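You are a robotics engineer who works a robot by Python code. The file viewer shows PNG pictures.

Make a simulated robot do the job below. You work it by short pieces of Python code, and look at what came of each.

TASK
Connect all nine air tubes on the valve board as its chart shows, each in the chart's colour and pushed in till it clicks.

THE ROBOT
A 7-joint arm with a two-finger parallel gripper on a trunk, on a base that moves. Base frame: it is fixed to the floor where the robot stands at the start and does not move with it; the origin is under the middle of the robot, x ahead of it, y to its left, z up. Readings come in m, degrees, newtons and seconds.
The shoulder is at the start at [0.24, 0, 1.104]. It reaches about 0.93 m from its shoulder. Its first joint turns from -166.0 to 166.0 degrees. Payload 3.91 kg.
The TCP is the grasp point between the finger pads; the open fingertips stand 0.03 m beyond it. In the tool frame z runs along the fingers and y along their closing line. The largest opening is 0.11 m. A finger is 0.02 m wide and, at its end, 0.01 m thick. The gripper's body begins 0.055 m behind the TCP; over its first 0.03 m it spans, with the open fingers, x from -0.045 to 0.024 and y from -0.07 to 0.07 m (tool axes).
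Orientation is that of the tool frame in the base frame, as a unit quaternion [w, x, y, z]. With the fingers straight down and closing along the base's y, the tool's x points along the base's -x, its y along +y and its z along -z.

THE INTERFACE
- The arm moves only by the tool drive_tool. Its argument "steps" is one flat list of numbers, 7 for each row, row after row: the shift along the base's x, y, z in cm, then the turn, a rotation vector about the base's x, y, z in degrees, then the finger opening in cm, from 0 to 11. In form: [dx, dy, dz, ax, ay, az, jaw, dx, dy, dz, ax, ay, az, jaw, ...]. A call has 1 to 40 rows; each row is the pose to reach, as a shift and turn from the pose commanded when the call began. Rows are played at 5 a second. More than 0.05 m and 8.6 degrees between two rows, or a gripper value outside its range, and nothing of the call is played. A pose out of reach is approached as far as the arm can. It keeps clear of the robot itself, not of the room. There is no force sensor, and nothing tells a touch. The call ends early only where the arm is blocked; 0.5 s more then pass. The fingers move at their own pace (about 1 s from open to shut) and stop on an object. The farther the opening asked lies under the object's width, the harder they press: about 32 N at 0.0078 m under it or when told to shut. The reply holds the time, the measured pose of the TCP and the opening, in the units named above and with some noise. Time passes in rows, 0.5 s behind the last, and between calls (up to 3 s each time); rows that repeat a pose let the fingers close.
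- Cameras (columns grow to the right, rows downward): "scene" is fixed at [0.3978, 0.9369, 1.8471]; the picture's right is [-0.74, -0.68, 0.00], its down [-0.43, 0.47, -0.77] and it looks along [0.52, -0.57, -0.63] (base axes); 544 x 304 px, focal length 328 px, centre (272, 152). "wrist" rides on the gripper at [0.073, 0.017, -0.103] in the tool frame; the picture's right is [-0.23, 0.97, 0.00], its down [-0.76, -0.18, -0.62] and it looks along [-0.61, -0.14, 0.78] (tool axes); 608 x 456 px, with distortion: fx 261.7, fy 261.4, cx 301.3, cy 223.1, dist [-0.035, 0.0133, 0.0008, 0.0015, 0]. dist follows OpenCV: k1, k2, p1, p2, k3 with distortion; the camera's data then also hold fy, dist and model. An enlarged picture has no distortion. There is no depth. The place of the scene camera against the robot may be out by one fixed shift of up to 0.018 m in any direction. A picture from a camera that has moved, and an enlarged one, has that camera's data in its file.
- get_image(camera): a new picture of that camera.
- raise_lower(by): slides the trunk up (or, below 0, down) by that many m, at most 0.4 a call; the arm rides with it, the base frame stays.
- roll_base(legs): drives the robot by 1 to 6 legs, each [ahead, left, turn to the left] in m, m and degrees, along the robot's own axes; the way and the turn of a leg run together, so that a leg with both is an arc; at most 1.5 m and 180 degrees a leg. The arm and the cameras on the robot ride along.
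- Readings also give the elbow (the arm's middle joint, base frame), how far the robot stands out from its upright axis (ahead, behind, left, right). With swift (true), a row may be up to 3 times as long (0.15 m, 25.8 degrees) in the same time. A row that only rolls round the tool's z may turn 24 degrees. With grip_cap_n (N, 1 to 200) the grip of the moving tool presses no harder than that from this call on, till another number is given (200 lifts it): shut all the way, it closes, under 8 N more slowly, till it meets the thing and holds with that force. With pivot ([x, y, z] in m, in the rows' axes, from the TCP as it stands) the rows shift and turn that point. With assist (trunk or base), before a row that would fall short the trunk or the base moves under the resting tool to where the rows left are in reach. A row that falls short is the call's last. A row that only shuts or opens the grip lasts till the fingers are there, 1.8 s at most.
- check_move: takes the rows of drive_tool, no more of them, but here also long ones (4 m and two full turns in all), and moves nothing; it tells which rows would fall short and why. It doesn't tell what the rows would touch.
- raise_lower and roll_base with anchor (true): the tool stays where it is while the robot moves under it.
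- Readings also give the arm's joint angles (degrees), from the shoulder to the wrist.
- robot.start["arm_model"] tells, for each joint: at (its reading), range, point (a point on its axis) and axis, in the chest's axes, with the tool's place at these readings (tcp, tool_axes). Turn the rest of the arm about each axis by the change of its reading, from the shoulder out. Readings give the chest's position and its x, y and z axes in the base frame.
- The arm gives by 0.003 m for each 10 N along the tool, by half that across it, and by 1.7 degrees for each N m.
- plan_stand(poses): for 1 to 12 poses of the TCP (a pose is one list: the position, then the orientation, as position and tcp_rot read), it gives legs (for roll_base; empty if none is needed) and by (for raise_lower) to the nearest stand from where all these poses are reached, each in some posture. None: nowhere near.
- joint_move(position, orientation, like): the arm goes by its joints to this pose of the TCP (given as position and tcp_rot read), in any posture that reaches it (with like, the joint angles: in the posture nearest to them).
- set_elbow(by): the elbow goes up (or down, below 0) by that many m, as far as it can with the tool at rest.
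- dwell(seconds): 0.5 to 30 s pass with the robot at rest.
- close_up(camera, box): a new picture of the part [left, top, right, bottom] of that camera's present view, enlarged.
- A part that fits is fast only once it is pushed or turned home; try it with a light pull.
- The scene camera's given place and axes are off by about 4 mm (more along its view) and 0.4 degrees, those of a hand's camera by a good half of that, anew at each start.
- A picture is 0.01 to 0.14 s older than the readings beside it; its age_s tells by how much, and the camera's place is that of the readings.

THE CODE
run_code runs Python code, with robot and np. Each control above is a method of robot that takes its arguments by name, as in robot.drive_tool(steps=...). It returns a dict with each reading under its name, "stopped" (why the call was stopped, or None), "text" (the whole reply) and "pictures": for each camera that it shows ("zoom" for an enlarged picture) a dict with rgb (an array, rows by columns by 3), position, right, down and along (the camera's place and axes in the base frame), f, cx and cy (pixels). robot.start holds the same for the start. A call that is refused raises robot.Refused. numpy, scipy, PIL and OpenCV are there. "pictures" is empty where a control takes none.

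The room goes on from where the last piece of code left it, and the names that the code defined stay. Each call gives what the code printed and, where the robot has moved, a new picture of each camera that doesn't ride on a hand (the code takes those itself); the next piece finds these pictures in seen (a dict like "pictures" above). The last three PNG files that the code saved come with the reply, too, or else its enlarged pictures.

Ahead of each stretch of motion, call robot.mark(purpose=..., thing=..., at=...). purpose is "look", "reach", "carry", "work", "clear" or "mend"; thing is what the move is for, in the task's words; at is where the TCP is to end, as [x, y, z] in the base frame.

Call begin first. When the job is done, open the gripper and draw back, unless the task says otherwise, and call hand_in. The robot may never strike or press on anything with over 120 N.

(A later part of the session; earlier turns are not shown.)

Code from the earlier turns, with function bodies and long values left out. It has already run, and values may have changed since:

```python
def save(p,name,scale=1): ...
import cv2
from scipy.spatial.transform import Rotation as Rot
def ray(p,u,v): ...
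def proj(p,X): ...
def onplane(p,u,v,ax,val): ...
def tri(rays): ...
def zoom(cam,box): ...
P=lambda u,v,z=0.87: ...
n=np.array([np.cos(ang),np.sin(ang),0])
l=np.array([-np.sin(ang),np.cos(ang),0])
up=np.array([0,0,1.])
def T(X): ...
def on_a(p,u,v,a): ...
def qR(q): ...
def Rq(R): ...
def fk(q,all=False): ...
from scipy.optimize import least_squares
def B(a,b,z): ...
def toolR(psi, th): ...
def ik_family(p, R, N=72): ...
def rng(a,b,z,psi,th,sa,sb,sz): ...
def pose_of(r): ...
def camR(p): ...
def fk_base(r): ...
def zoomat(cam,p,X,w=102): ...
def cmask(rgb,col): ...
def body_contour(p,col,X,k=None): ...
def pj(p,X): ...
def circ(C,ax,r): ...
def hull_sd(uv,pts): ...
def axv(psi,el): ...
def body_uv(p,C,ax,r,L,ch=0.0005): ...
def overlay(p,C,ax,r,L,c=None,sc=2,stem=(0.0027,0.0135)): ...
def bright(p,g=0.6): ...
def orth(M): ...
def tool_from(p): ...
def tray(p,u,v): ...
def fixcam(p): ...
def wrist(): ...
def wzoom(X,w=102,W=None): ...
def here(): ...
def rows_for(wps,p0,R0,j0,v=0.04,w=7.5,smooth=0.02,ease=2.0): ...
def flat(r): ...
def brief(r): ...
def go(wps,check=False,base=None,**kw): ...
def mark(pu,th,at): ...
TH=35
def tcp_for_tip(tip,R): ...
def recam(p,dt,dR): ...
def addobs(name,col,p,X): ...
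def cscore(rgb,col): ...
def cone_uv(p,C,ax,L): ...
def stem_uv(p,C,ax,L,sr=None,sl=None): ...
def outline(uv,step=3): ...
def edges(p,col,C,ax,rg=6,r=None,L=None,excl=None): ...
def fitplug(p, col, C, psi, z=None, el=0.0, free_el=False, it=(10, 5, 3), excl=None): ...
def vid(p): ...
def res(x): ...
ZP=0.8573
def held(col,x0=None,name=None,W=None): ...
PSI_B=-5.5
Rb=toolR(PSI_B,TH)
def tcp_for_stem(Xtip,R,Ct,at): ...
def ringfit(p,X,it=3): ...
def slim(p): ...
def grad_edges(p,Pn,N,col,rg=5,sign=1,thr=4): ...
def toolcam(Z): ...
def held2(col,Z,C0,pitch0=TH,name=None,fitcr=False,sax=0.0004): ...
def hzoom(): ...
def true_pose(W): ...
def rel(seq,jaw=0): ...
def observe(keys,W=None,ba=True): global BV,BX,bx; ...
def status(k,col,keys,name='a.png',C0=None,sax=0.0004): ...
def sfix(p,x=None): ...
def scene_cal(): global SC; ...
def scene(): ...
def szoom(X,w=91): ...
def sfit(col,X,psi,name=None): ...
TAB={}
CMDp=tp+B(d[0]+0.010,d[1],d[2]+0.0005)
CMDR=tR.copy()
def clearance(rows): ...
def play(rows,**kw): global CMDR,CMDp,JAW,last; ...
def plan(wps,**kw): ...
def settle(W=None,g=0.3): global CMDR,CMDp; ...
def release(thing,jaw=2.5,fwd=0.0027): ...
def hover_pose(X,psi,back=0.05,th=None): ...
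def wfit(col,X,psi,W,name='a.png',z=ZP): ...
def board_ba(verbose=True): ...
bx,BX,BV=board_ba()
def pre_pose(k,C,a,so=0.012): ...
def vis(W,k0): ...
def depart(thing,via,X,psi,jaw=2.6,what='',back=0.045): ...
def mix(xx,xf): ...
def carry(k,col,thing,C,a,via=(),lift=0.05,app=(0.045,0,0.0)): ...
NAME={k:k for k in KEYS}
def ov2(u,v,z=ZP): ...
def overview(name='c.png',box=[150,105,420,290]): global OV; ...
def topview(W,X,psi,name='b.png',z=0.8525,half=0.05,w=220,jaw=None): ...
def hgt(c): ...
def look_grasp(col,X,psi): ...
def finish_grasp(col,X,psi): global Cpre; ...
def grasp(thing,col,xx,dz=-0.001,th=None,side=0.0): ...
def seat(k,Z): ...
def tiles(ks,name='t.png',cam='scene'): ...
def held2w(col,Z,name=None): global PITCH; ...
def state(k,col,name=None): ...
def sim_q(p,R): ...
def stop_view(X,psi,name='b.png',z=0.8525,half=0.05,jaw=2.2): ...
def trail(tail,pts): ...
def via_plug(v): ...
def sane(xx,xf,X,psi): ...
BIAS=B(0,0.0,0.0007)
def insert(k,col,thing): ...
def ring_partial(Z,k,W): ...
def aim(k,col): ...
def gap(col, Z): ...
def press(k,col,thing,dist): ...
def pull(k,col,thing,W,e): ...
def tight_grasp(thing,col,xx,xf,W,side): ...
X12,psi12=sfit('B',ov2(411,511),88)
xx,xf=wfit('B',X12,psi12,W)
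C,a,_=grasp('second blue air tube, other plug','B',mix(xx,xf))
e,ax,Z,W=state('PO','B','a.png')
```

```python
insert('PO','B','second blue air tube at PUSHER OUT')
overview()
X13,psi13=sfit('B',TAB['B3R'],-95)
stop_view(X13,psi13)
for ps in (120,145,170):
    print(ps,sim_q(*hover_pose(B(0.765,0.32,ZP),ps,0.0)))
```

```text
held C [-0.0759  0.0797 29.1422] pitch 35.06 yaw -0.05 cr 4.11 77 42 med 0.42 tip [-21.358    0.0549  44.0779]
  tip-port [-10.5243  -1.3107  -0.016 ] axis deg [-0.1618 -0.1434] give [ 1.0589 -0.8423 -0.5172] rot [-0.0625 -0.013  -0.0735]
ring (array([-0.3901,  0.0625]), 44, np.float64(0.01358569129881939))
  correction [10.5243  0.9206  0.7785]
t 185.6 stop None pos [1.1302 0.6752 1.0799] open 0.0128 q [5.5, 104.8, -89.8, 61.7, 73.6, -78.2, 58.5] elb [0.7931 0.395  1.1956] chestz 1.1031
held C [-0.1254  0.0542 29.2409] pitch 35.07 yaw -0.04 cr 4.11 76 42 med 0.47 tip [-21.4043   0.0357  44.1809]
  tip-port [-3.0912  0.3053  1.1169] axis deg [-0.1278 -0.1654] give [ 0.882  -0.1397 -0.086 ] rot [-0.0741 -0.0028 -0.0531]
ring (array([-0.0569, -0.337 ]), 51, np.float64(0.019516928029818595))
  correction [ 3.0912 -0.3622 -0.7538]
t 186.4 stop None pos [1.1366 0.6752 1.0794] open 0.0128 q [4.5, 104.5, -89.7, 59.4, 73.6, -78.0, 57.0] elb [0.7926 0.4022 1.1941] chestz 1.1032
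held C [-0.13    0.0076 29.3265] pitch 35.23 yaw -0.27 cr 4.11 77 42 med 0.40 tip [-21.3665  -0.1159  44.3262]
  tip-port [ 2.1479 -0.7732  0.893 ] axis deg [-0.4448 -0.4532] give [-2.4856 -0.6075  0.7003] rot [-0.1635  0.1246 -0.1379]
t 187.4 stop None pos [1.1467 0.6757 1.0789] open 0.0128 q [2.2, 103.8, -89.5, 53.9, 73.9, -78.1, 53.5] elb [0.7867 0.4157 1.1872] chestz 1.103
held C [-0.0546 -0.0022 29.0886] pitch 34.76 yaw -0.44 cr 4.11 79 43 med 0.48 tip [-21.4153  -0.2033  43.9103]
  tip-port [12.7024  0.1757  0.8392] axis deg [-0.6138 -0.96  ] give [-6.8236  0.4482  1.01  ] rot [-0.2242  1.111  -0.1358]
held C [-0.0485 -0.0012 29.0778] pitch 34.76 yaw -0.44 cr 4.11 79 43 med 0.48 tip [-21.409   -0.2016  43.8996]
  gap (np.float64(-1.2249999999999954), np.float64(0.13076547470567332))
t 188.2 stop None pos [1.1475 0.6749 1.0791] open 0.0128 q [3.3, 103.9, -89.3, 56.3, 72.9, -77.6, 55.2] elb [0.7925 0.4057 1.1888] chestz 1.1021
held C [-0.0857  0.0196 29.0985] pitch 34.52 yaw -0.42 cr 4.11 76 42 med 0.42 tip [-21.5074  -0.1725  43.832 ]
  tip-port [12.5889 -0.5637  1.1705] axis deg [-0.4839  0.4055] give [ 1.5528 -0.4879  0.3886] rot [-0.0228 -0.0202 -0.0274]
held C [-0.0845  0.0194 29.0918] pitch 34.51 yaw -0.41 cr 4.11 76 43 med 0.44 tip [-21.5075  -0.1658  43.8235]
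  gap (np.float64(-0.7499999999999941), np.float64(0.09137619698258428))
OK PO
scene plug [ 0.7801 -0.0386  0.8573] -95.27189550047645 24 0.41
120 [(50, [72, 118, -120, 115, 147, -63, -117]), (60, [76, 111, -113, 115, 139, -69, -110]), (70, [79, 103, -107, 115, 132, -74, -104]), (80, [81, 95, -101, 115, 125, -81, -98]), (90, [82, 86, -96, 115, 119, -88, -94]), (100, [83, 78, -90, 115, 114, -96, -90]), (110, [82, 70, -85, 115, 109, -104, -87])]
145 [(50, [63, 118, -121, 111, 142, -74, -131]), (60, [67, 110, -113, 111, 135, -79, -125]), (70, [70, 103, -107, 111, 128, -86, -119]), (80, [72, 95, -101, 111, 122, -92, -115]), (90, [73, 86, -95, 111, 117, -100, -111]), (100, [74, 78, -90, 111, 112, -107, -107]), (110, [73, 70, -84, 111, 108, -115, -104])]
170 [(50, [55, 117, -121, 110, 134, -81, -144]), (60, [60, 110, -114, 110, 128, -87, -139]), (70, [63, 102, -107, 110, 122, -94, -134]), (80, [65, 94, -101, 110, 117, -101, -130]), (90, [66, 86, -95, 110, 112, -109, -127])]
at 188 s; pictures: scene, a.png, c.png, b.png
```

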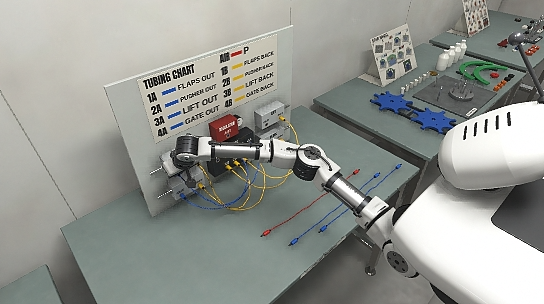

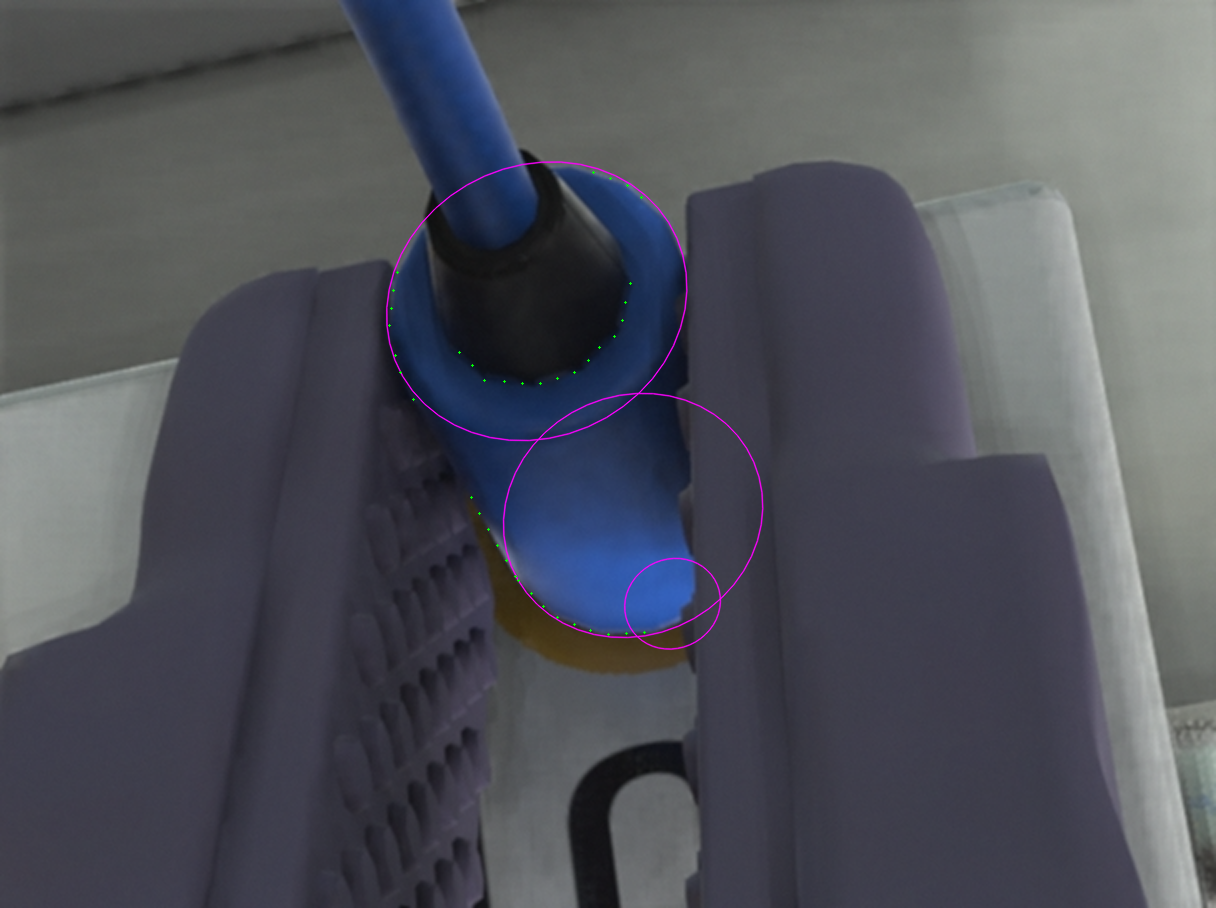

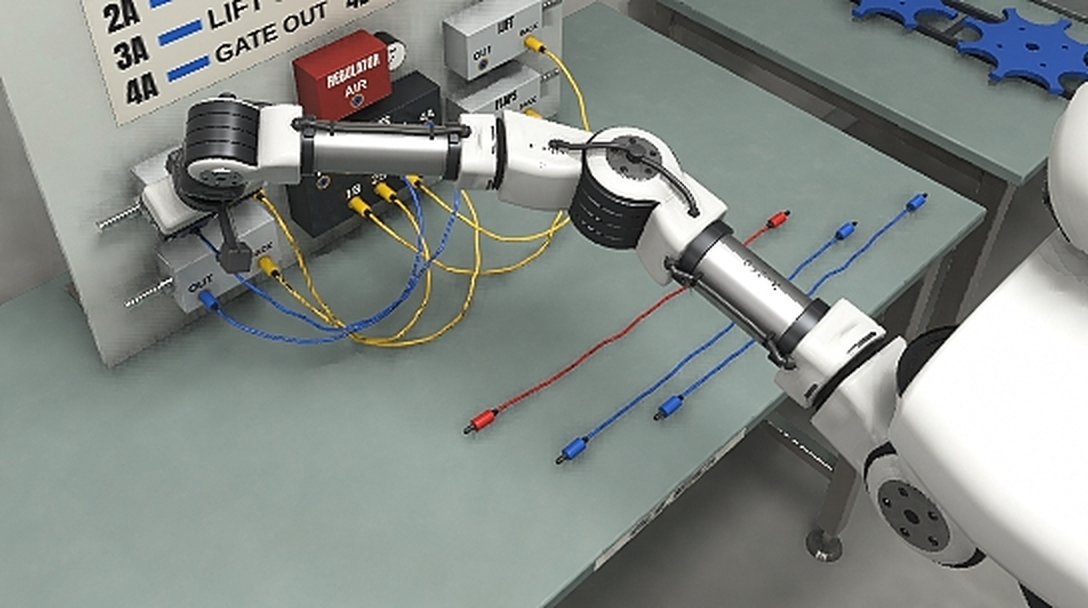

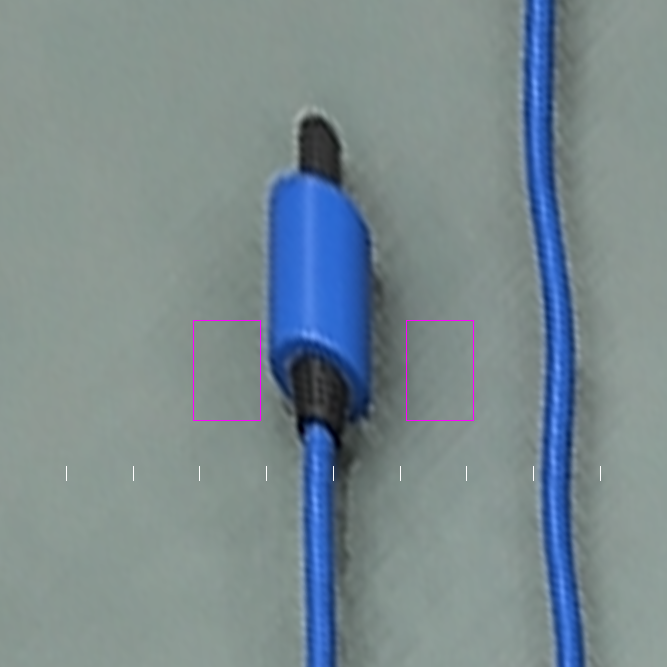

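```python
from scipy.optimize import minimize
def rod(kA,kB,Lg=0.075,Lt=0.47,N=28):
    A=BX[kA]-0.032*n;Bq=BX[kB]-0.032*n;ds=Lt/N;t=np.linspace(0,1,N+1)
    P0=A[None]*(1-t[:,None])+Bq[None]*t[:,None]-np.outer(np.sin(np.pi*t)*0.13,n)-np.outer(np.sin(np.pi*t)*0.04,up)
    def res(x):
        Pq=np.vstack([A+ds*n,A,x.reshape(-1,3),Bq,Bq+ds*n]);d=np.diff(Pq,axis=0)
        return np.concatenate([(np.diff(d,axis=0)/ds*np.sqrt(Lg**3/ds/2)).ravel(),np.sqrt(ds*(Pq[2:-2,2]-0.7)),3*(np.linalg.norm(d[1:-1],axis=1)-ds)*10,20*np.minimum(Pq[2:-2,2]-0.853,0)])*10
    o=least_squares(res,P0[1:-1].ravel(),x_scale=0.01,max_nfev=200)
    return np.vstack([A,o.x.reshape(-1,3),Bq])
S=sfix(zoom('scene',[215,100,335,200]));im=cv2.resize(S['rgb'],None,fx=2,fy=2,interpolation=cv2.INTER_CUBIC)
for Lg,c_ in [(0.06,(255,0,0)),(0.08,(0,255,0)),(0.1,(255,0,255))]:
    for pr in [('LB','3B'),('FB','1B'),('4A','GO')]:
        for q in pj(S,rod(*pr,Lg)): cv2.circle(im,(int(q[0]*2),int(q[1]*2)),3,c_,-1)
save(im,'c.png')
```

```text
at 188 s; pictures: c.png
```

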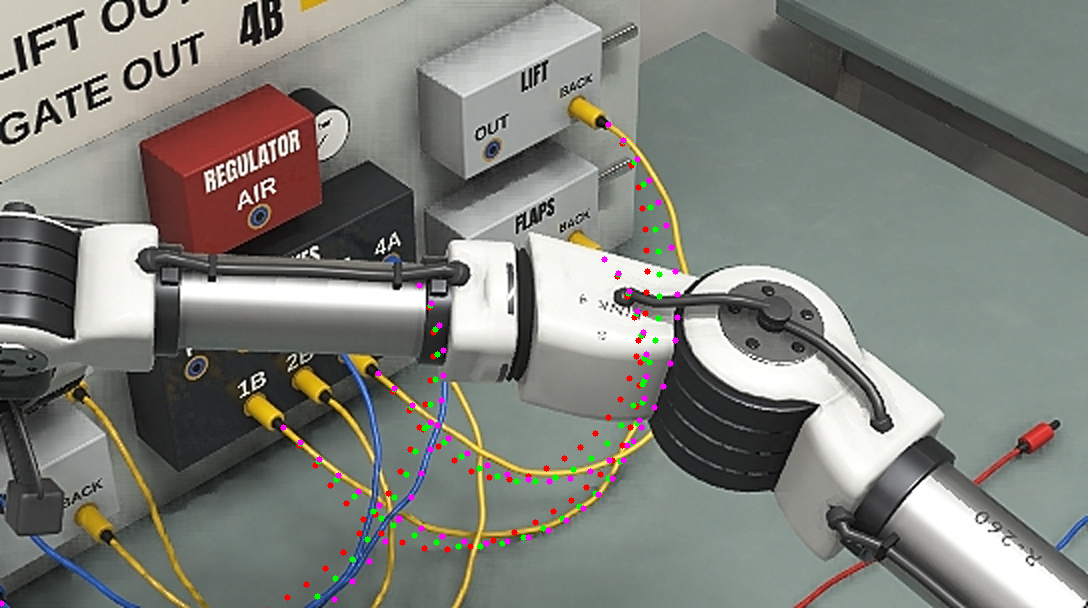

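```python
CONN=[('FB','1B'),('4B','GB'),('PB','2B'),('LB','3B'),('4A','GO'),('2A','PO')]
RODS={pr:rod(*pr,0.11) for pr in CONN}
def dense(Pq): t=np.linspace(0,len(Pq)-1,120);return np.column_stack([np.interp(t,np.arange(len(Pq)),Pq[:,k]) for k in range(3)])
BOX=[([-.01,-.023,0.0],[.01,.023,0.03]),([-.012,-.033,-.055],[.012,.033,0.0]),([-.026,-.07,-.13],[.026,.07,-.055]),([-.05,-.035,-.135],[0,.035,-.07]),([.06,-.002,-.135],[.105,.04,-.095]),([-.06,-.06,-.26],[.06,.06,-.13])]
def hand_clear(p,R,rods=None):
    out={}
    for pr,Pq in (rods or RODS).items():
        Q=(dense(Pq)-p)@R;ds=[]
        for lo,hi in BOX:
            dd=np.maximum(np.array(lo)-Q,Q-np.array(hi));ds.append((np.linalg.norm(np.maximum(dd,0),axis=1)+np.minimum(dd.max(1),0)).min())
        out[pr]=(int(min(ds)*1000)-2,int(np.argmin(ds)))
    return {k:v for k,v in out.items() if v[0]<25}
print(np.array([T(x) for x in RODS[('LB','3B')][::2]]))
for roll in (0,-10,-15):
    R=Rot.from_rotvec(n*np.radians(roll)).as_matrix()@Rb
    for so,dz in [(-0.013,0),(0.012,0),(0.04,0.0),(0.05,0.03),(0.08,0.06)]:
        print(roll,so,dz,hand_clear(tcp_for_tip(BX['FO']-(so+0.026)*n+dz*up,R),R))
for k in ['1A','3A','LO','P','AIR']: print(k,hand_clear(tcp_for_tip(BX[k]-0.013*n,Rb),Rb),hand_clear(tcp_for_tip(BX[k]-0.08*n,Rb),Rb))
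```

```text
[[1.1444 0.1649 1.0544]
 [1.1132 0.165  1.0428]
 [1.0871 0.1663 1.0218]
 [1.0658 0.1699 0.996 ]
 [1.0483 0.1773 0.9682]
 [1.0343 0.1899 0.9404]
 [1.0241 0.2091 0.915 ]
 [1.019  0.2352 0.8949]
 [1.0201 0.2662 0.8832]
 [1.0279 0.2985 0.8817]
 [1.042  0.3275 0.8899]
 [1.0612 0.3504 0.9047]
 [1.0847 0.3663 0.9224]
 [1.1126 0.3758 0.9384]
 [1.1444 0.3796 0.9475]]
0 -0.013 0 {('LB', '3B'): (5, 2)}
0 0.012 0 {('LB', '3B'): (2, 2)}
0 0.04 0.0 {('LB', '3B'): (6, 2)}
0 0.05 0.03 {}
0 0.08 0.06 {}
-10 -0.013 0 {('LB', '3B'): (19, 2), ('4A', 'GO'): (11, 2)}
-10 0.012 0 {('LB', '3B'): (14, 2), ('4A', 'GO'): (19, 2)}
-10 0.04 0.0 {('LB', '3B'): (22, 2)}
-10 0.05 0.03 {}
-10 0.08 0.06 {}
-15 -0.013 0 {('4A', 'GO'): (4, 2)}
-15 0.012 0 {('LB', '3B'): (20, 2), ('4A', 'GO'): (12, 2)}
-15 0.04 0.0 {}
-15 0.05 0.03 {}
-15 0.08 0.06 {}
1A {('2A', 'PO'): (15, 0)} {('2A', 'PO'): (15, 0)}
3A {('4A', 'GO'): (15, 0), ('2A', 'PO'): (15, 0)} {('4A', 'GO'): (17, 0)}
LO {} {}
P {} {}
AIR {} {}
at 188 s; pictures: none, as the robot has not moved
```

```python
def path_clear(rows):
    best={}
    for i,r_ in enumerate(rows):
        p=CMDp+np.array(r_[:3])/100;R=Rot.from_rotvec(r_[3:6],degrees=True).as_matrix()@CMDR
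        for k,v in hand_clear(p,R).items():
            if k not in best or v[0]<best[k][0]: best[k]=v+(i,)
    return best
def carry(k,col,thing,C,a,via=(),lift=0.05,app=(0.045,0,0.0),roll=0,dry=False):
    pitch=np.degrees(np.arctan2(a[2],-a[0]));Rp=Rot.from_rotvec(n*np.radians(roll)).as_matrix()@toolR(PSI_B,float(np.clip(pitch,28,45)))
    pre=tcp_for_stem(BX[k]+BIAS-0.011*n,Rp,C,a)
    wps=[(CMDp-0.01*CMDR[:,2]+lift*up,CMDR,0,0.03)]+[(B(*v[:3]),toolR(v[3],TH),0) for v in via]+[(pre+B(-app[0],app[1],app[2]),Rp,0),(pre,Rp,0,0.02)]
    rows=plan(wps);pc=path_clear(rows);print('tube clearance',pc)
    if dry: return
    if any(v[0]<0 for v in pc.values()): raise RuntimeError('path brushes a tube')
    mark('carry',thing+' to '+NAME[k],pre);play(rows);W=settle();save(W,'b.png',1);return W
W=depart('second blue air tube in PUSHER OUT',[(0.97,0.52,1.12,-33)],X13,psi13,jaw=2.6,what='third blue air tube, right plug',back=0.04)
xx,xf=wfit('B',X13,psi13,W)
assert sane(xx,xf,X13,psi13)
PITCH=35
C,a,_=grasp('third blue air tube, right plug','B',mix(xx,xf))
viaF=[via_plug((0.91,0.07,1.01,-60)),via_plug((1.04,0.21,1.04,-22))]
carry('FO','B','third blue air tube',C,a,via=viaF,lift=0.05,app=(0.035,0.003,0.03),roll=-7,dry=True)
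```

```text
t 189.2 stop None pos [1.1488 0.6753 1.0786] open 0.0247 q [2.9, 103.8, -89.3, 55.7, 72.8, -77.5, 54.9] elb [0.7929 0.4127 1.1872] chestz 1.1021
25 every row is in reach ('face mm', [7, 18, 35, 56, 80, 104, 129, 154, 173, 187, 199, 208, 216, 224, 233, 242, 251, 261, 270, 281, 291, 302, 313, 321, 324], 'body', 31, 'table', 34)
t 194.6 stop None pos [0.7817 0.0013 0.9145] open 0.0254 q [96.7, 97.5, -97.8, 116.9, 60.5, -92.0, 111.4] elb [0.4337 0.0355 1.1461] chestz 1.1039
err [ 0.8175 -1.2354 -0.2067] [0.1093 0.0992 0.2116]
plug [ 0.7795 -0.0398  0.8573] -95.69 132 0.54 | free [ 0.7794 -0.0399  0.8572] [-95.635   0.375] 0.38
5 every row is in reach ('face mm', [324, 324, 324, 324, 324], 'body', 323, 'table', 0)
t 195.9 stop None pos [ 0.7794 -0.0221  0.8812] open 0.0254 q [97.0, 95.9, -101.7, 113.6, 57.4, -88.2, 110.5] elb [0.4333 0.0326 1.1308] chestz 1.1023
err [-1.1662 -1.4543  0.3115] [0.1335 0.0604 0.0806]
in tool [ 0.1371  1.1029 29.5339] [ 0.7335  1.1704 28.6014] [-95.6442   0.0317] 0.53 h mm 0.51
t 196.9 stop None pos [ 0.7794 -0.022   0.8812] open 0.0121 q [97.0, 95.8, -101.7, 113.7, 57.4, -88.2, 110.5] elb [0.4333 0.0326 1.1308] chestz 1.1023
held C [ 0.3835  0.1178 29.0889] pitch 35.14 yaw -0.30 cr 4.10 94 43 med 0.45 tip [-20.8788  -0.0206  44.0521]
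19 every row is in reach ('face mm', [324, 324, 318, 301, 279, 259, 239, 220, 203, 187, 165, 142, 120, 98, 77, 58, 42, 31, 28], 'body', 52, 'table', 7)
tube clearance {('LB', '3B'): (10, 2, 18), ('4A', 'GO'): (23, 2, 18)}
at 197 s; pictures: scene, a.png, g.png
```

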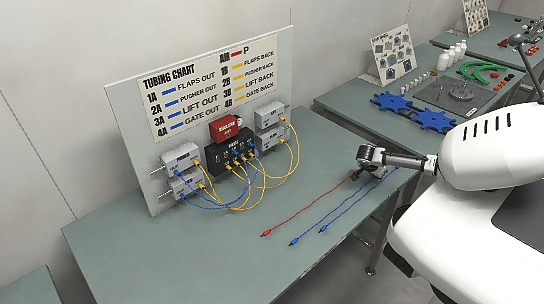

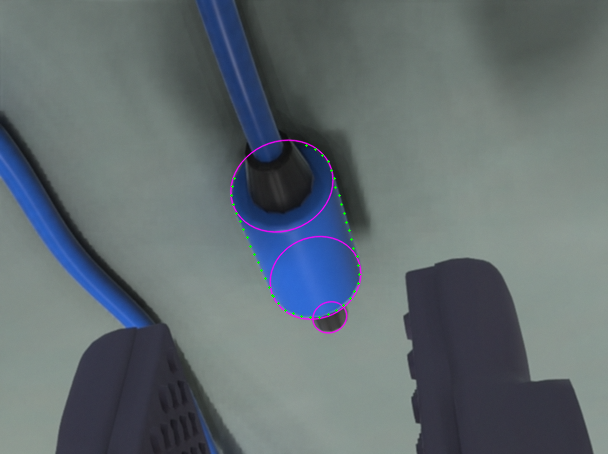

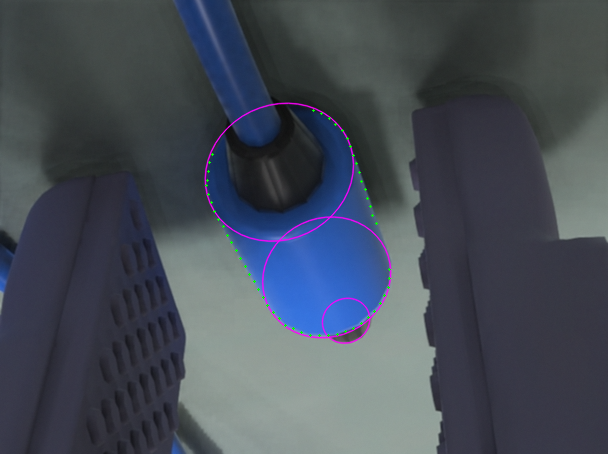

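```python
W=carry('FO','B','third blue air tube',C,a,via=viaF,lift=0.05,app=(0.035,0.003,0.03),roll=-7)
PITCH=33;e,ax,Z,W=state('FO','B','a.png');overview()
```

```text
19 every row is in reach ('face mm', [324, 324, 318, 301, 279, 259, 239, 220, 203, 187, 165, 142, 120, 98, 77, 58, 42, 31, 28], 'body', 52, 'table', 7)
tube clearance {('LB', '3B'): (10, 2, 18), ('4A', 'GO'): (23, 2, 18)}
t 201.1 stop None pos [1.1232 0.2497 0.9584] open 0.0123 q [54.9, 94.3, -91.6, 85.4, 69.1, -62.3, 35.1] elb [0.6746 0.121  1.1297] chestz 1.1054
err [-1.8725  1.3709  0.1114] [-0.0181 -0.1151 -0.2753]
held C [ 0.325  -0.0333 29.3357] pitch 35.05 yaw -0.44 cr 4.10 63 41 med 0.51 tip [-20.9591  -0.2329  44.2671]
  tip-port [-12.6785   1.1173   0.9802] axis deg [-0.7066  0.2483] give [-1.3361  1.1457  0.2669] rot [-0.0083 -0.0755 -0.1979]
at 202 s; pictures: scene, b.png, a.png, c.png
```

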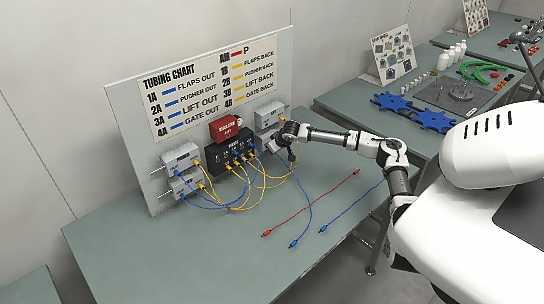

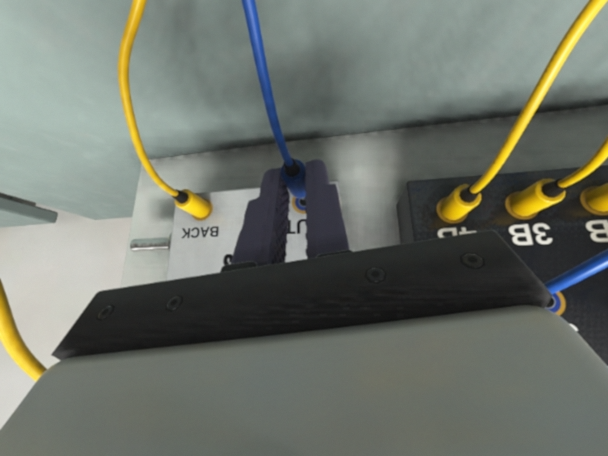

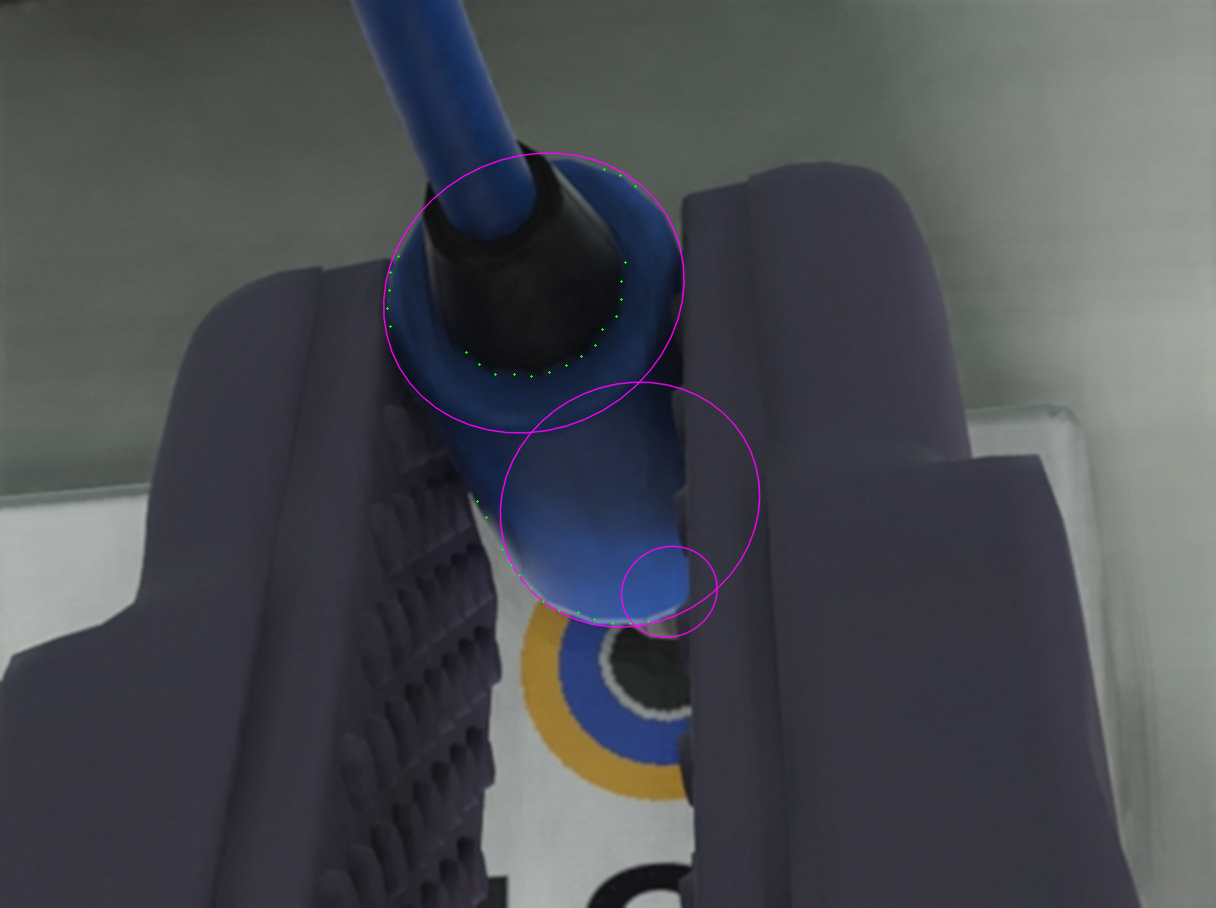

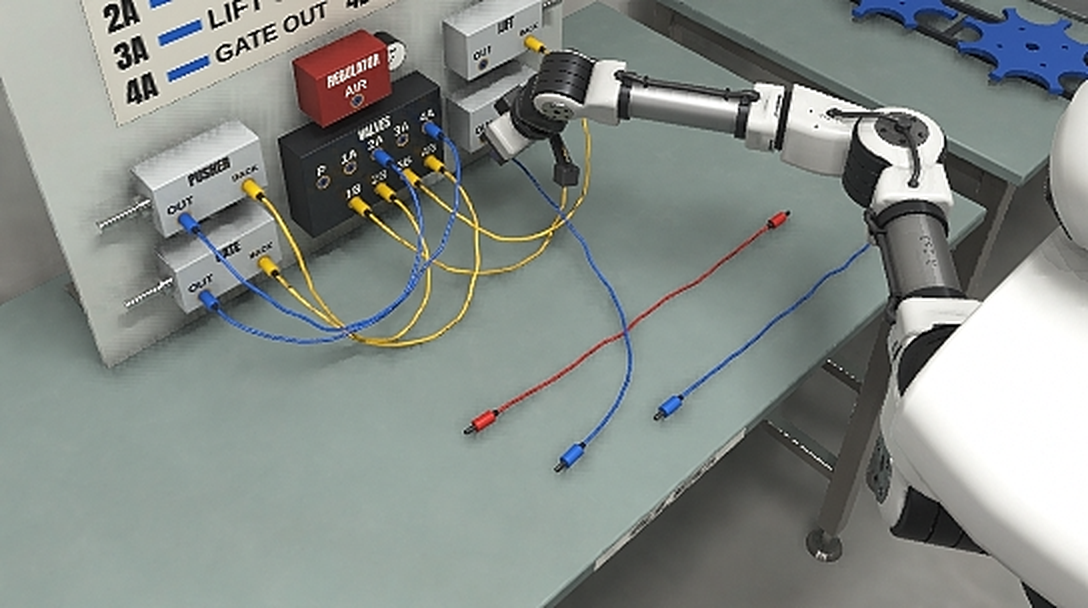

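```python
insert('FO','B','third blue air tube at FLAPS OUT')
overview()
X14,psi14=sfit('B',ov2(574,452),95)
stop_view(X14,psi14)
print(sim_q(*hover_pose(X14,psi14,0.0)))
```

```text
held C [ 0.2901 -0.0498 29.4125] pitch 35.10 yaw -0.50 cr 4.10 70 42 med 0.56 tip [-20.9797  -0.2786  44.3639]
  tip-port [-12.6996   0.936    1.0175] axis deg [-0.7832  0.2017] give [-1.4289  1.0231  0.3657] rot [-0.0091 -0.0747 -0.204 ]
ring (array([-1.4749, -0.9317]), 61, np.float64(0.020980580466460792))
  correction [12.6996 -2.4108 -1.2492]
t 202.6 stop None pos [1.1332 0.2476 0.9579] open 0.0124 q [53.6, 93.9, -91.4, 82.7, 69.4, -62.1, 33.5] elb [0.6819 0.1257 1.1267] chestz 1.1054
held C [ 0.2942  0.0438 29.3596] pitch 35.04 yaw -0.51 cr 4.10 70 42 med 0.48 tip [-20.9923  -0.188   44.2871]
  tip-port [-0.9323 -0.0911 -1.4081] axis deg [-0.7965  0.2119] give [ 0.6953  2.288  -0.825 ] rot [ 0.065  -0.0212 -0.2183]
ring (array([ 0.3701, -1.5563]), 48, np.float64(0.024899864511724896))
  correction [0.9323 0.4612 0.5518]
t 203.5 stop None pos [1.1386 0.2492 0.9582] open 0.0121 q [52.8, 93.6, -91.2, 81.1, 69.9, -62.1, 32.4] elb [0.6874 0.1291 1.1292] chestz 1.1055
held C [ 0.2037  0.0635 29.5564] pitch 34.58 yaw -0.42 cr 4.10 68 40 med 0.45 tip [-21.2014  -0.1263  44.314 ]
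  tip-port [3.77   0.9166 1.2015] axis deg [-0.4457  0.4988] give [-1.1684  2.5665  1.2633] rot [ 0.1675  0.1333 -0.0136]
t 204.4 stop None pos [1.1484 0.2476 0.959 ] open 0.0123 q [50.6, 93.7, -91.5, 77.3, 71.3, -62.2, 30.4] elb [0.6963 0.1359 1.1258] chestz 1.1074
held C [ 0.2962  0.1438 29.3087] pitch 34.36 yaw -0.43 cr 4.10 70 42 med 0.50 tip [-21.1673  -0.0496  43.9812]
  tip-port [13.9784  0.5308  1.5129] axis deg [-0.5096 -0.1687] give [-5.8622  2.1202  1.996 ] rot [ 0.2039  1.0271 -0.0977]
held C [ 0.2915  0.1427 29.3162] pitch 34.35 yaw -0.43 cr 4.10 70 42 med 0.49 tip [-21.1727  -0.0504  43.9877]
  gap (np.float64(-0.9249999999999946), np.float64(0.17340230498756398))
t 205.1 stop None pos [1.147 0.249 0.96 ] open 0.0122 q [51.5, 93.5, -91.4, 79.0, 69.9, -61.4, 31.7] elb [0.6933 0.1331 1.1274] chestz 1.1062
held C [ 0.3552  0.1251 29.1869] pitch 34.75 yaw -0.32 cr 4.10 68 42 med 0.47 tip [-21.0063  -0.0217  44.0081]
  tip-port [13.6645 -0.3409  1.4238] axis deg [-0.4478  0.6943] give [2.7511 1.2826 1.0777] rot [ 0.0768 -0.2416 -0.0899]
held C [ 0.3427  0.1238 29.2025] pitch 34.74 yaw -0.31 cr 4.10 68 42 med 0.46 tip [-21.0235  -0.0167  44.0168]
  gap (np.float64(-0.6999999999999941), np.float64(0.16004760034127388))
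OK FO
scene plug [0.7724 0.4735 0.8573] 103.30867296435042 37 0.47
[(50, [60, 120, -119, 127, 149, -38, -89]), (60, [64, 112, -112, 127, 136, -44, -78]), (70, [67, 104, -107, 127, 126, -50, -70]), (80, [70, 95, -102, 127, 118, -58, -64]), (90, [71, 86, -98, 127, 112, -66, -59]), (100, [72, 77, -93, 127, 106, -74, -56]), (110, [72, 68, -89, 127, 102, -83, -54])]
at 205 s; pictures: scene, a.png, c.png, b.png
```

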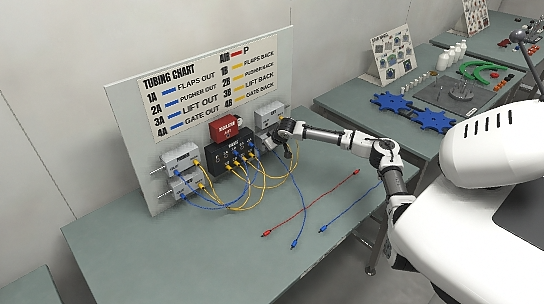

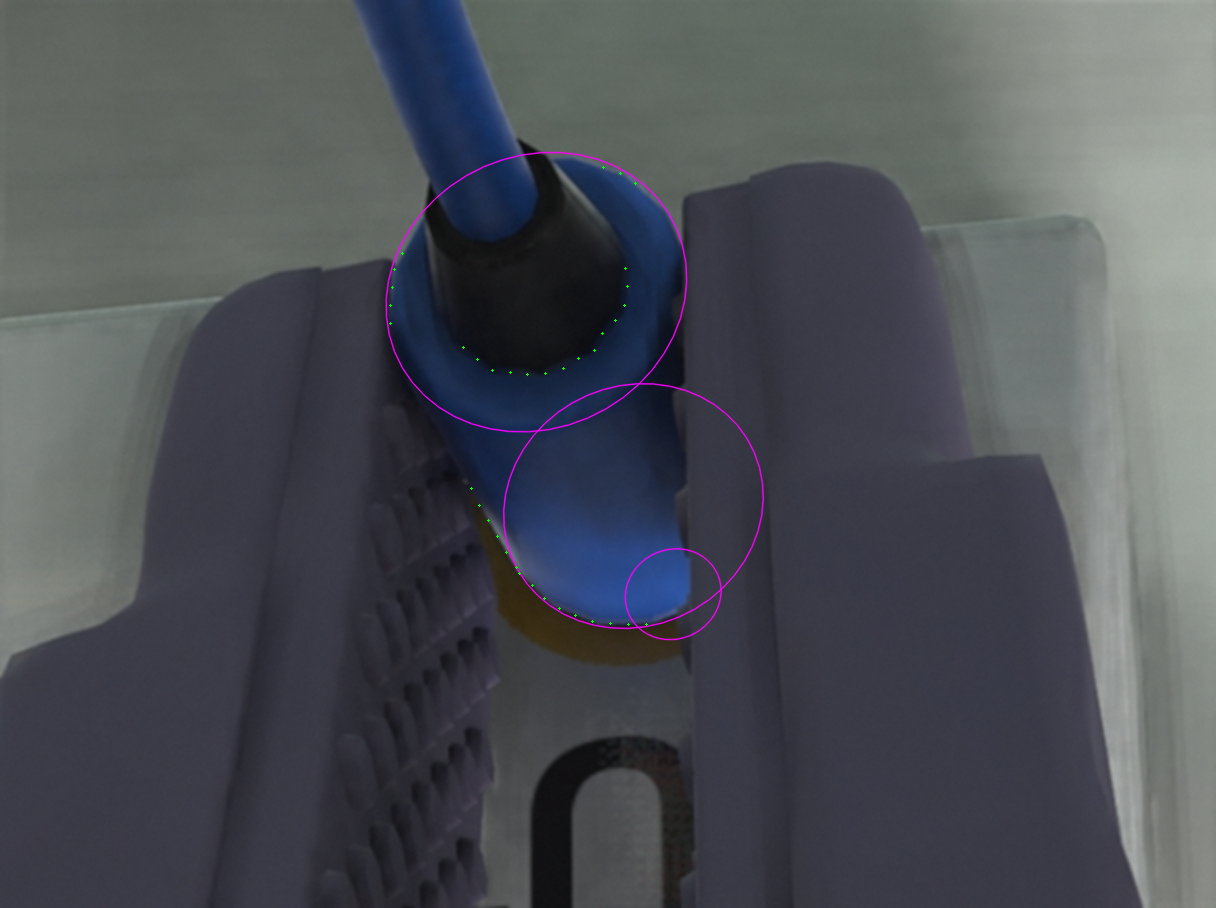

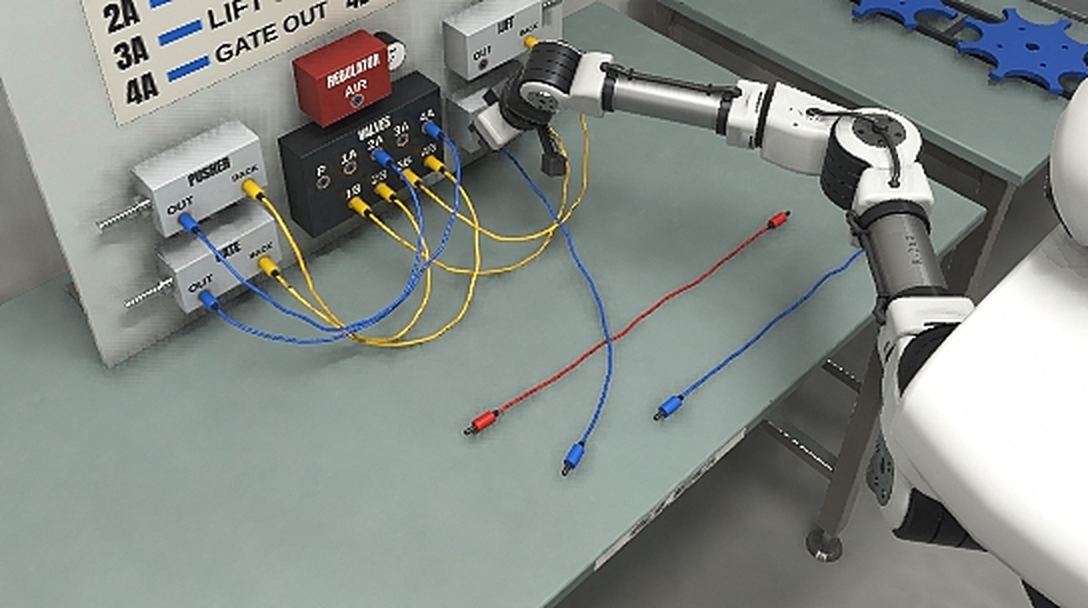

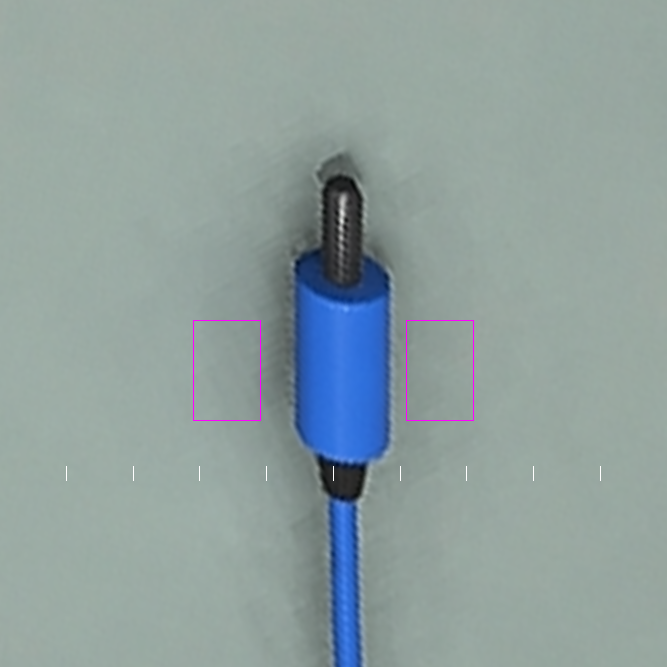

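```python
def depart(thing,via,X,psi,jaw=2.6,what='',back=0.045,wd=0.05):
    hov,Rg=hover_pose(X,psi,back)
    mk=lambda:[(CMDp-wd*CMDR[:,2]-0.005*n,CMDR,2.5,0.025)]+[(B(*v[:3]),toolR(v[3],TH),jaw) for v in via]+[(hov,Rg,jaw)]
    pc=path_clear(plan(mk()));print('tube clearance',pc)
    if any(v[0]<0 for v in pc.values()): raise RuntimeError('path brushes a tube')
    release(thing)
    rows=plan(mk());mark('reach',what,hov);play(rows);return settle()
W=depart('third blue air tube in FLAPS OUT',[(1.0,0.29,1.09,20)],X14,psi14,jaw=2.6,what='third blue air tube, other plug',back=0.04,wd=0.07)
xx,xf=wfit('B',X14,psi14,W)
assert sane(xx,xf,X14,psi14)
PITCH=35
C,a,_=grasp('third blue air tube, other plug','B',mix(xx,xf))
W=carry('1A','B','third blue air tube',C,a,via=[via_plug((0.92,0.48,1.02,48))],lift=0.07,app=(0.045,0.0,0.012))
e,ax,Z,W=state('1A','B','a.png');overview()
```

```text
20 every row is in reach ('face mm', [10, 21, 36, 53, 76, 101, 126, 148, 167, 179, 191, 203, 217, 231, 247, 263, 274, 278, 280, 281], 'body', 34, 'table', 34)
tube clearance {('LB', '3B'): (13, 2, 0), ('4A', 'GO'): (20, 2, 0)}
t 206.2 stop None pos [1.1489 0.246  0.9596] open 0.0251 q [51.3, 93.4, -91.4, 78.4, 69.9, -61.4, 31.4] elb [0.6918 0.134  1.1271] chestz 1.1061
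20 every row is in reach ('face mm', [7, 18, 33, 51, 74, 99, 125, 148, 167, 179, 191, 203, 217, 231, 247, 263, 274, 278, 280, 281], 'body', 31, 'table', 34)
t 210.6 stop None pos [0.785  0.4353 0.9154] open 0.0251 q [73.1, 75.0, -85.3, 126.2, 109.6, -82.8, -55.8] elb [0.5758 0.0677 1.0091] chestz 1.1006
err [-0.8859 -0.0846  0.6694] [ 0.1364  0.0764 -0.1705]
plug [0.7715 0.4726 0.8573] 103.24 133 0.46 | free [0.7716 0.4725 0.8573] [103.4365   0.8702] 0.32
5 every row is in reach ('face mm', [282, 284, 287, 289, 289], 'body', 282, 'table', 0)
t 212.1 stop None pos [0.7775 0.4562 0.8802] open 0.0251 q [72.3, 72.6, -90.7, 127.5, 104.3, -79.3, -54.8] elb [0.5807 0.0744 0.9942] chestz 1.1028
err [ 1.0087  0.1491 -1.0963] [ 0.115   0.1167 -0.1839]
in tool [-0.2729  0.3749 27.9757] [-1.2813  1.0244 28.3913] [103.2055  -0.2713] 0.37 h mm 1.93
t 213.2 stop None pos [0.7775 0.4562 0.8802] open 0.0127 q [72.3, 72.6, -90.7, 127.5, 104.3, -79.3, -54.8] elb [0.5807 0.0744 0.9942] chestz 1.1028
held C [-0.541   0.0686 28.3797] pitch 35.16 yaw 0.22 cr 4.10 76 39 med 0.45 tip [-21.7962   0.1691  43.3531]
22 every row is in reach ('face mm', [289, 288, 288, 287, 286, 282, 269, 255, 241, 229, 217, 203, 187, 169, 147, 126, 105, 85, 65, 46, 33, 28], 'body', 52, 'table', 7)
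tube clearance {('2A', 'PO'): (12, 0, 19)}
t 218.1 stop None pos [1.1243 0.4597 1.027 ] open 0.0127 q [36.8, 101.8, -89.5, 85.6, 74.1, -69.1, 53.8] elb [0.7446 0.2122 1.1813] chestz 1.1049
err [2.5642 0.2688 0.6694] [-0.0192  0.202   0.0833]
held C [ 0.3173  0.0526 29.3199] pitch 17.96 yaw 0.35 cr 4.17 82 47 med 0.47 tip [-24.4154   0.2098  37.3368]
  tip-port [-9.9983  0.1401  7.293 ] axis deg [ 0.4364 16.7541] give [ 1.6157 -0.0117  0.1524] rot [-0.027   0.1406  0.0573]
at 218 s; pictures: scene, b.png, a.png, c.png
```

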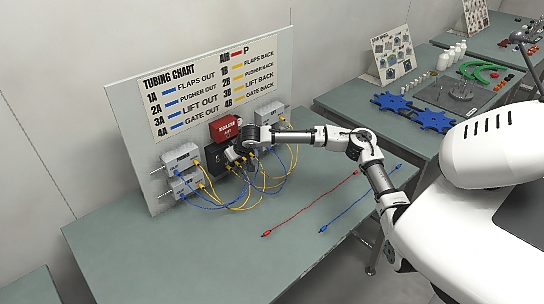

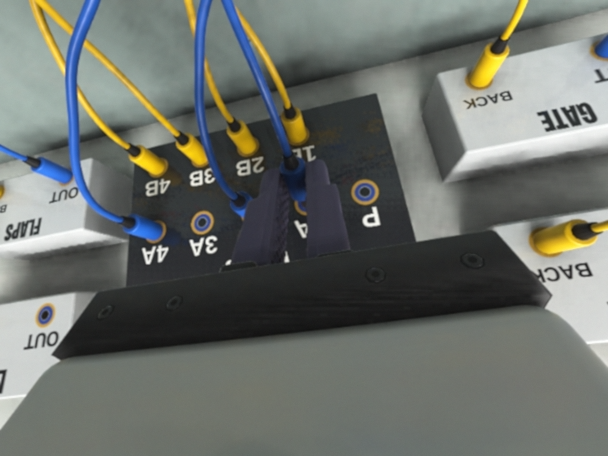

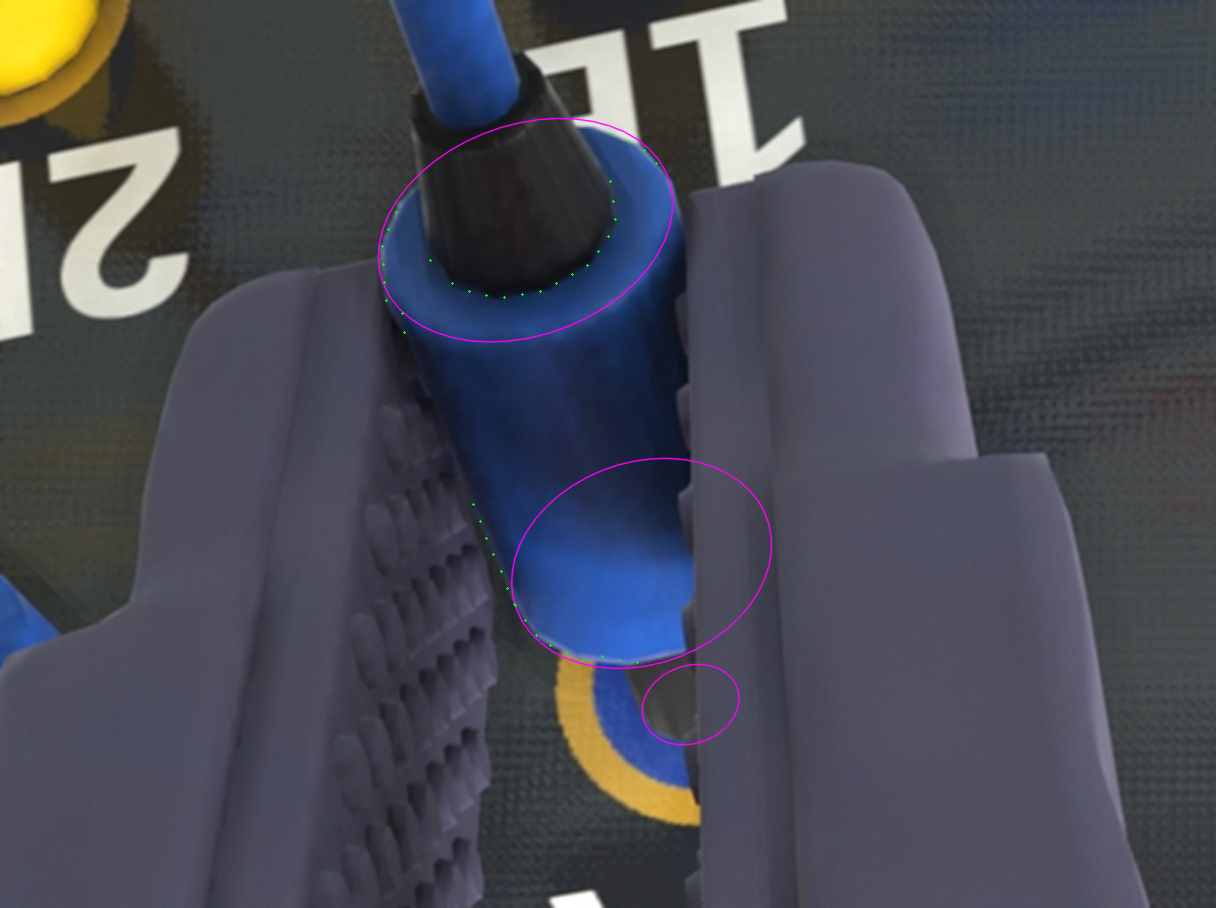

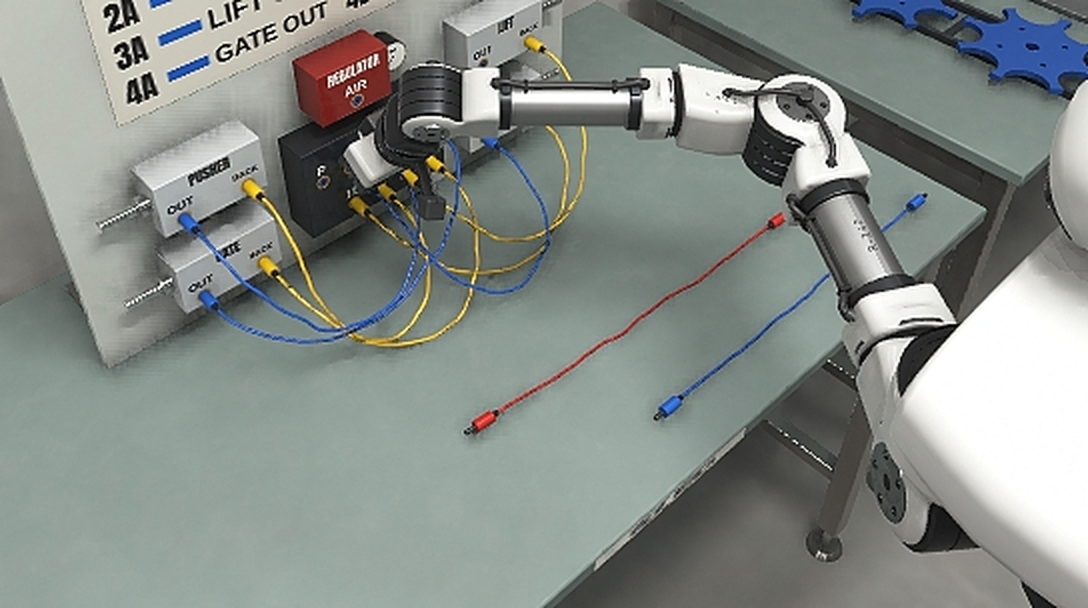

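```python
PITCH=18
def aim2(k,col):
    e,ax,Z,W=state(k,col,'a.png');rp=ring_partial(Z,k,W);d=T(BIAS)-e
    if rp is not None: d[1:]+=rp[0]/1000
    print('ring',rp,'correction',d*1000);return d,e,ax,W
def turn_rows(k,e,W,rv,steps):
    arm=BX[k]+B(*e)-true_pose(W)[0];out=[]
    for f,s in steps:
        Rr=Rot.from_rotvec(np.radians(rv)*f*l);out.append(list((B(*s)+arm-Rr.apply(arm))*100)+list(rv*f*l)+[0])
    return out
d,e,ax,W=aim2('1A','B')
s=np.array([d[0]-0.005,d[1],d[2]])
rows=turn_rows('1A',e,W,8.0,[(0.35,s*0.35),(0.7,s*0.7),(1,s)])
print(clearance(rows),clearance([[*(np.array(rows[-1][:3])+1.85*n),*rows[-1][3:]]]))
mark('work','push third blue air tube at 1A in till it clicks',CMDp+B(d[0]+0.013,d[1],0))
play(rows)
d,e,ax,W=aim2('1A','B')
```

```text
held C [ 0.3195  0.0544 29.3221] pitch 18.00 yaw 0.32 cr 4.16 83 47 med 0.46 tip [-24.4075   0.2016  37.3568]
  tip-port [-10.1339   0.1204   6.9834] axis deg [ 0.414  16.7137] give [ 1.4739 -0.0327 -0.1614] rot [-0.0267  0.1417  0.0571]
ring (array([0.045 , 0.2893]), 46, np.float64(0.014725026142608632)) correction [10.1339 -0.0754 -5.994 ]
('face mm', [26, 24, 22], 'body', 32, 'table', 145) ('face mm', [4], 'body', 13, 'table', 145)
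t 219.1 stop None pos [1.1309 0.4595 1.0236] open 0.0127 q [32.5, 101.3, -88.4, 76.5, 81.2, -74.8, 46.3] elb [0.7588 0.2315 1.1767] chestz 1.1049
held C [ 0.3991  0.0837 29.1433] pitch 17.71 yaw 0.43 cr 4.22 81 48 med 0.41 tip [-24.3681   0.277   37.0518]
  tip-port [-5.4101  0.1347  0.4662] axis deg [0.6255 9.4637] give [ 1.1442 -0.1153 -1.0672] rot [ 0.01   -0.113   0.1763]
ring (array([-0.1743, -0.1177]), 63, np.float64(0.021700532799378766)) correction [ 5.4101 -0.3089  0.1161]
at 219 s; pictures: scene, a.png
```

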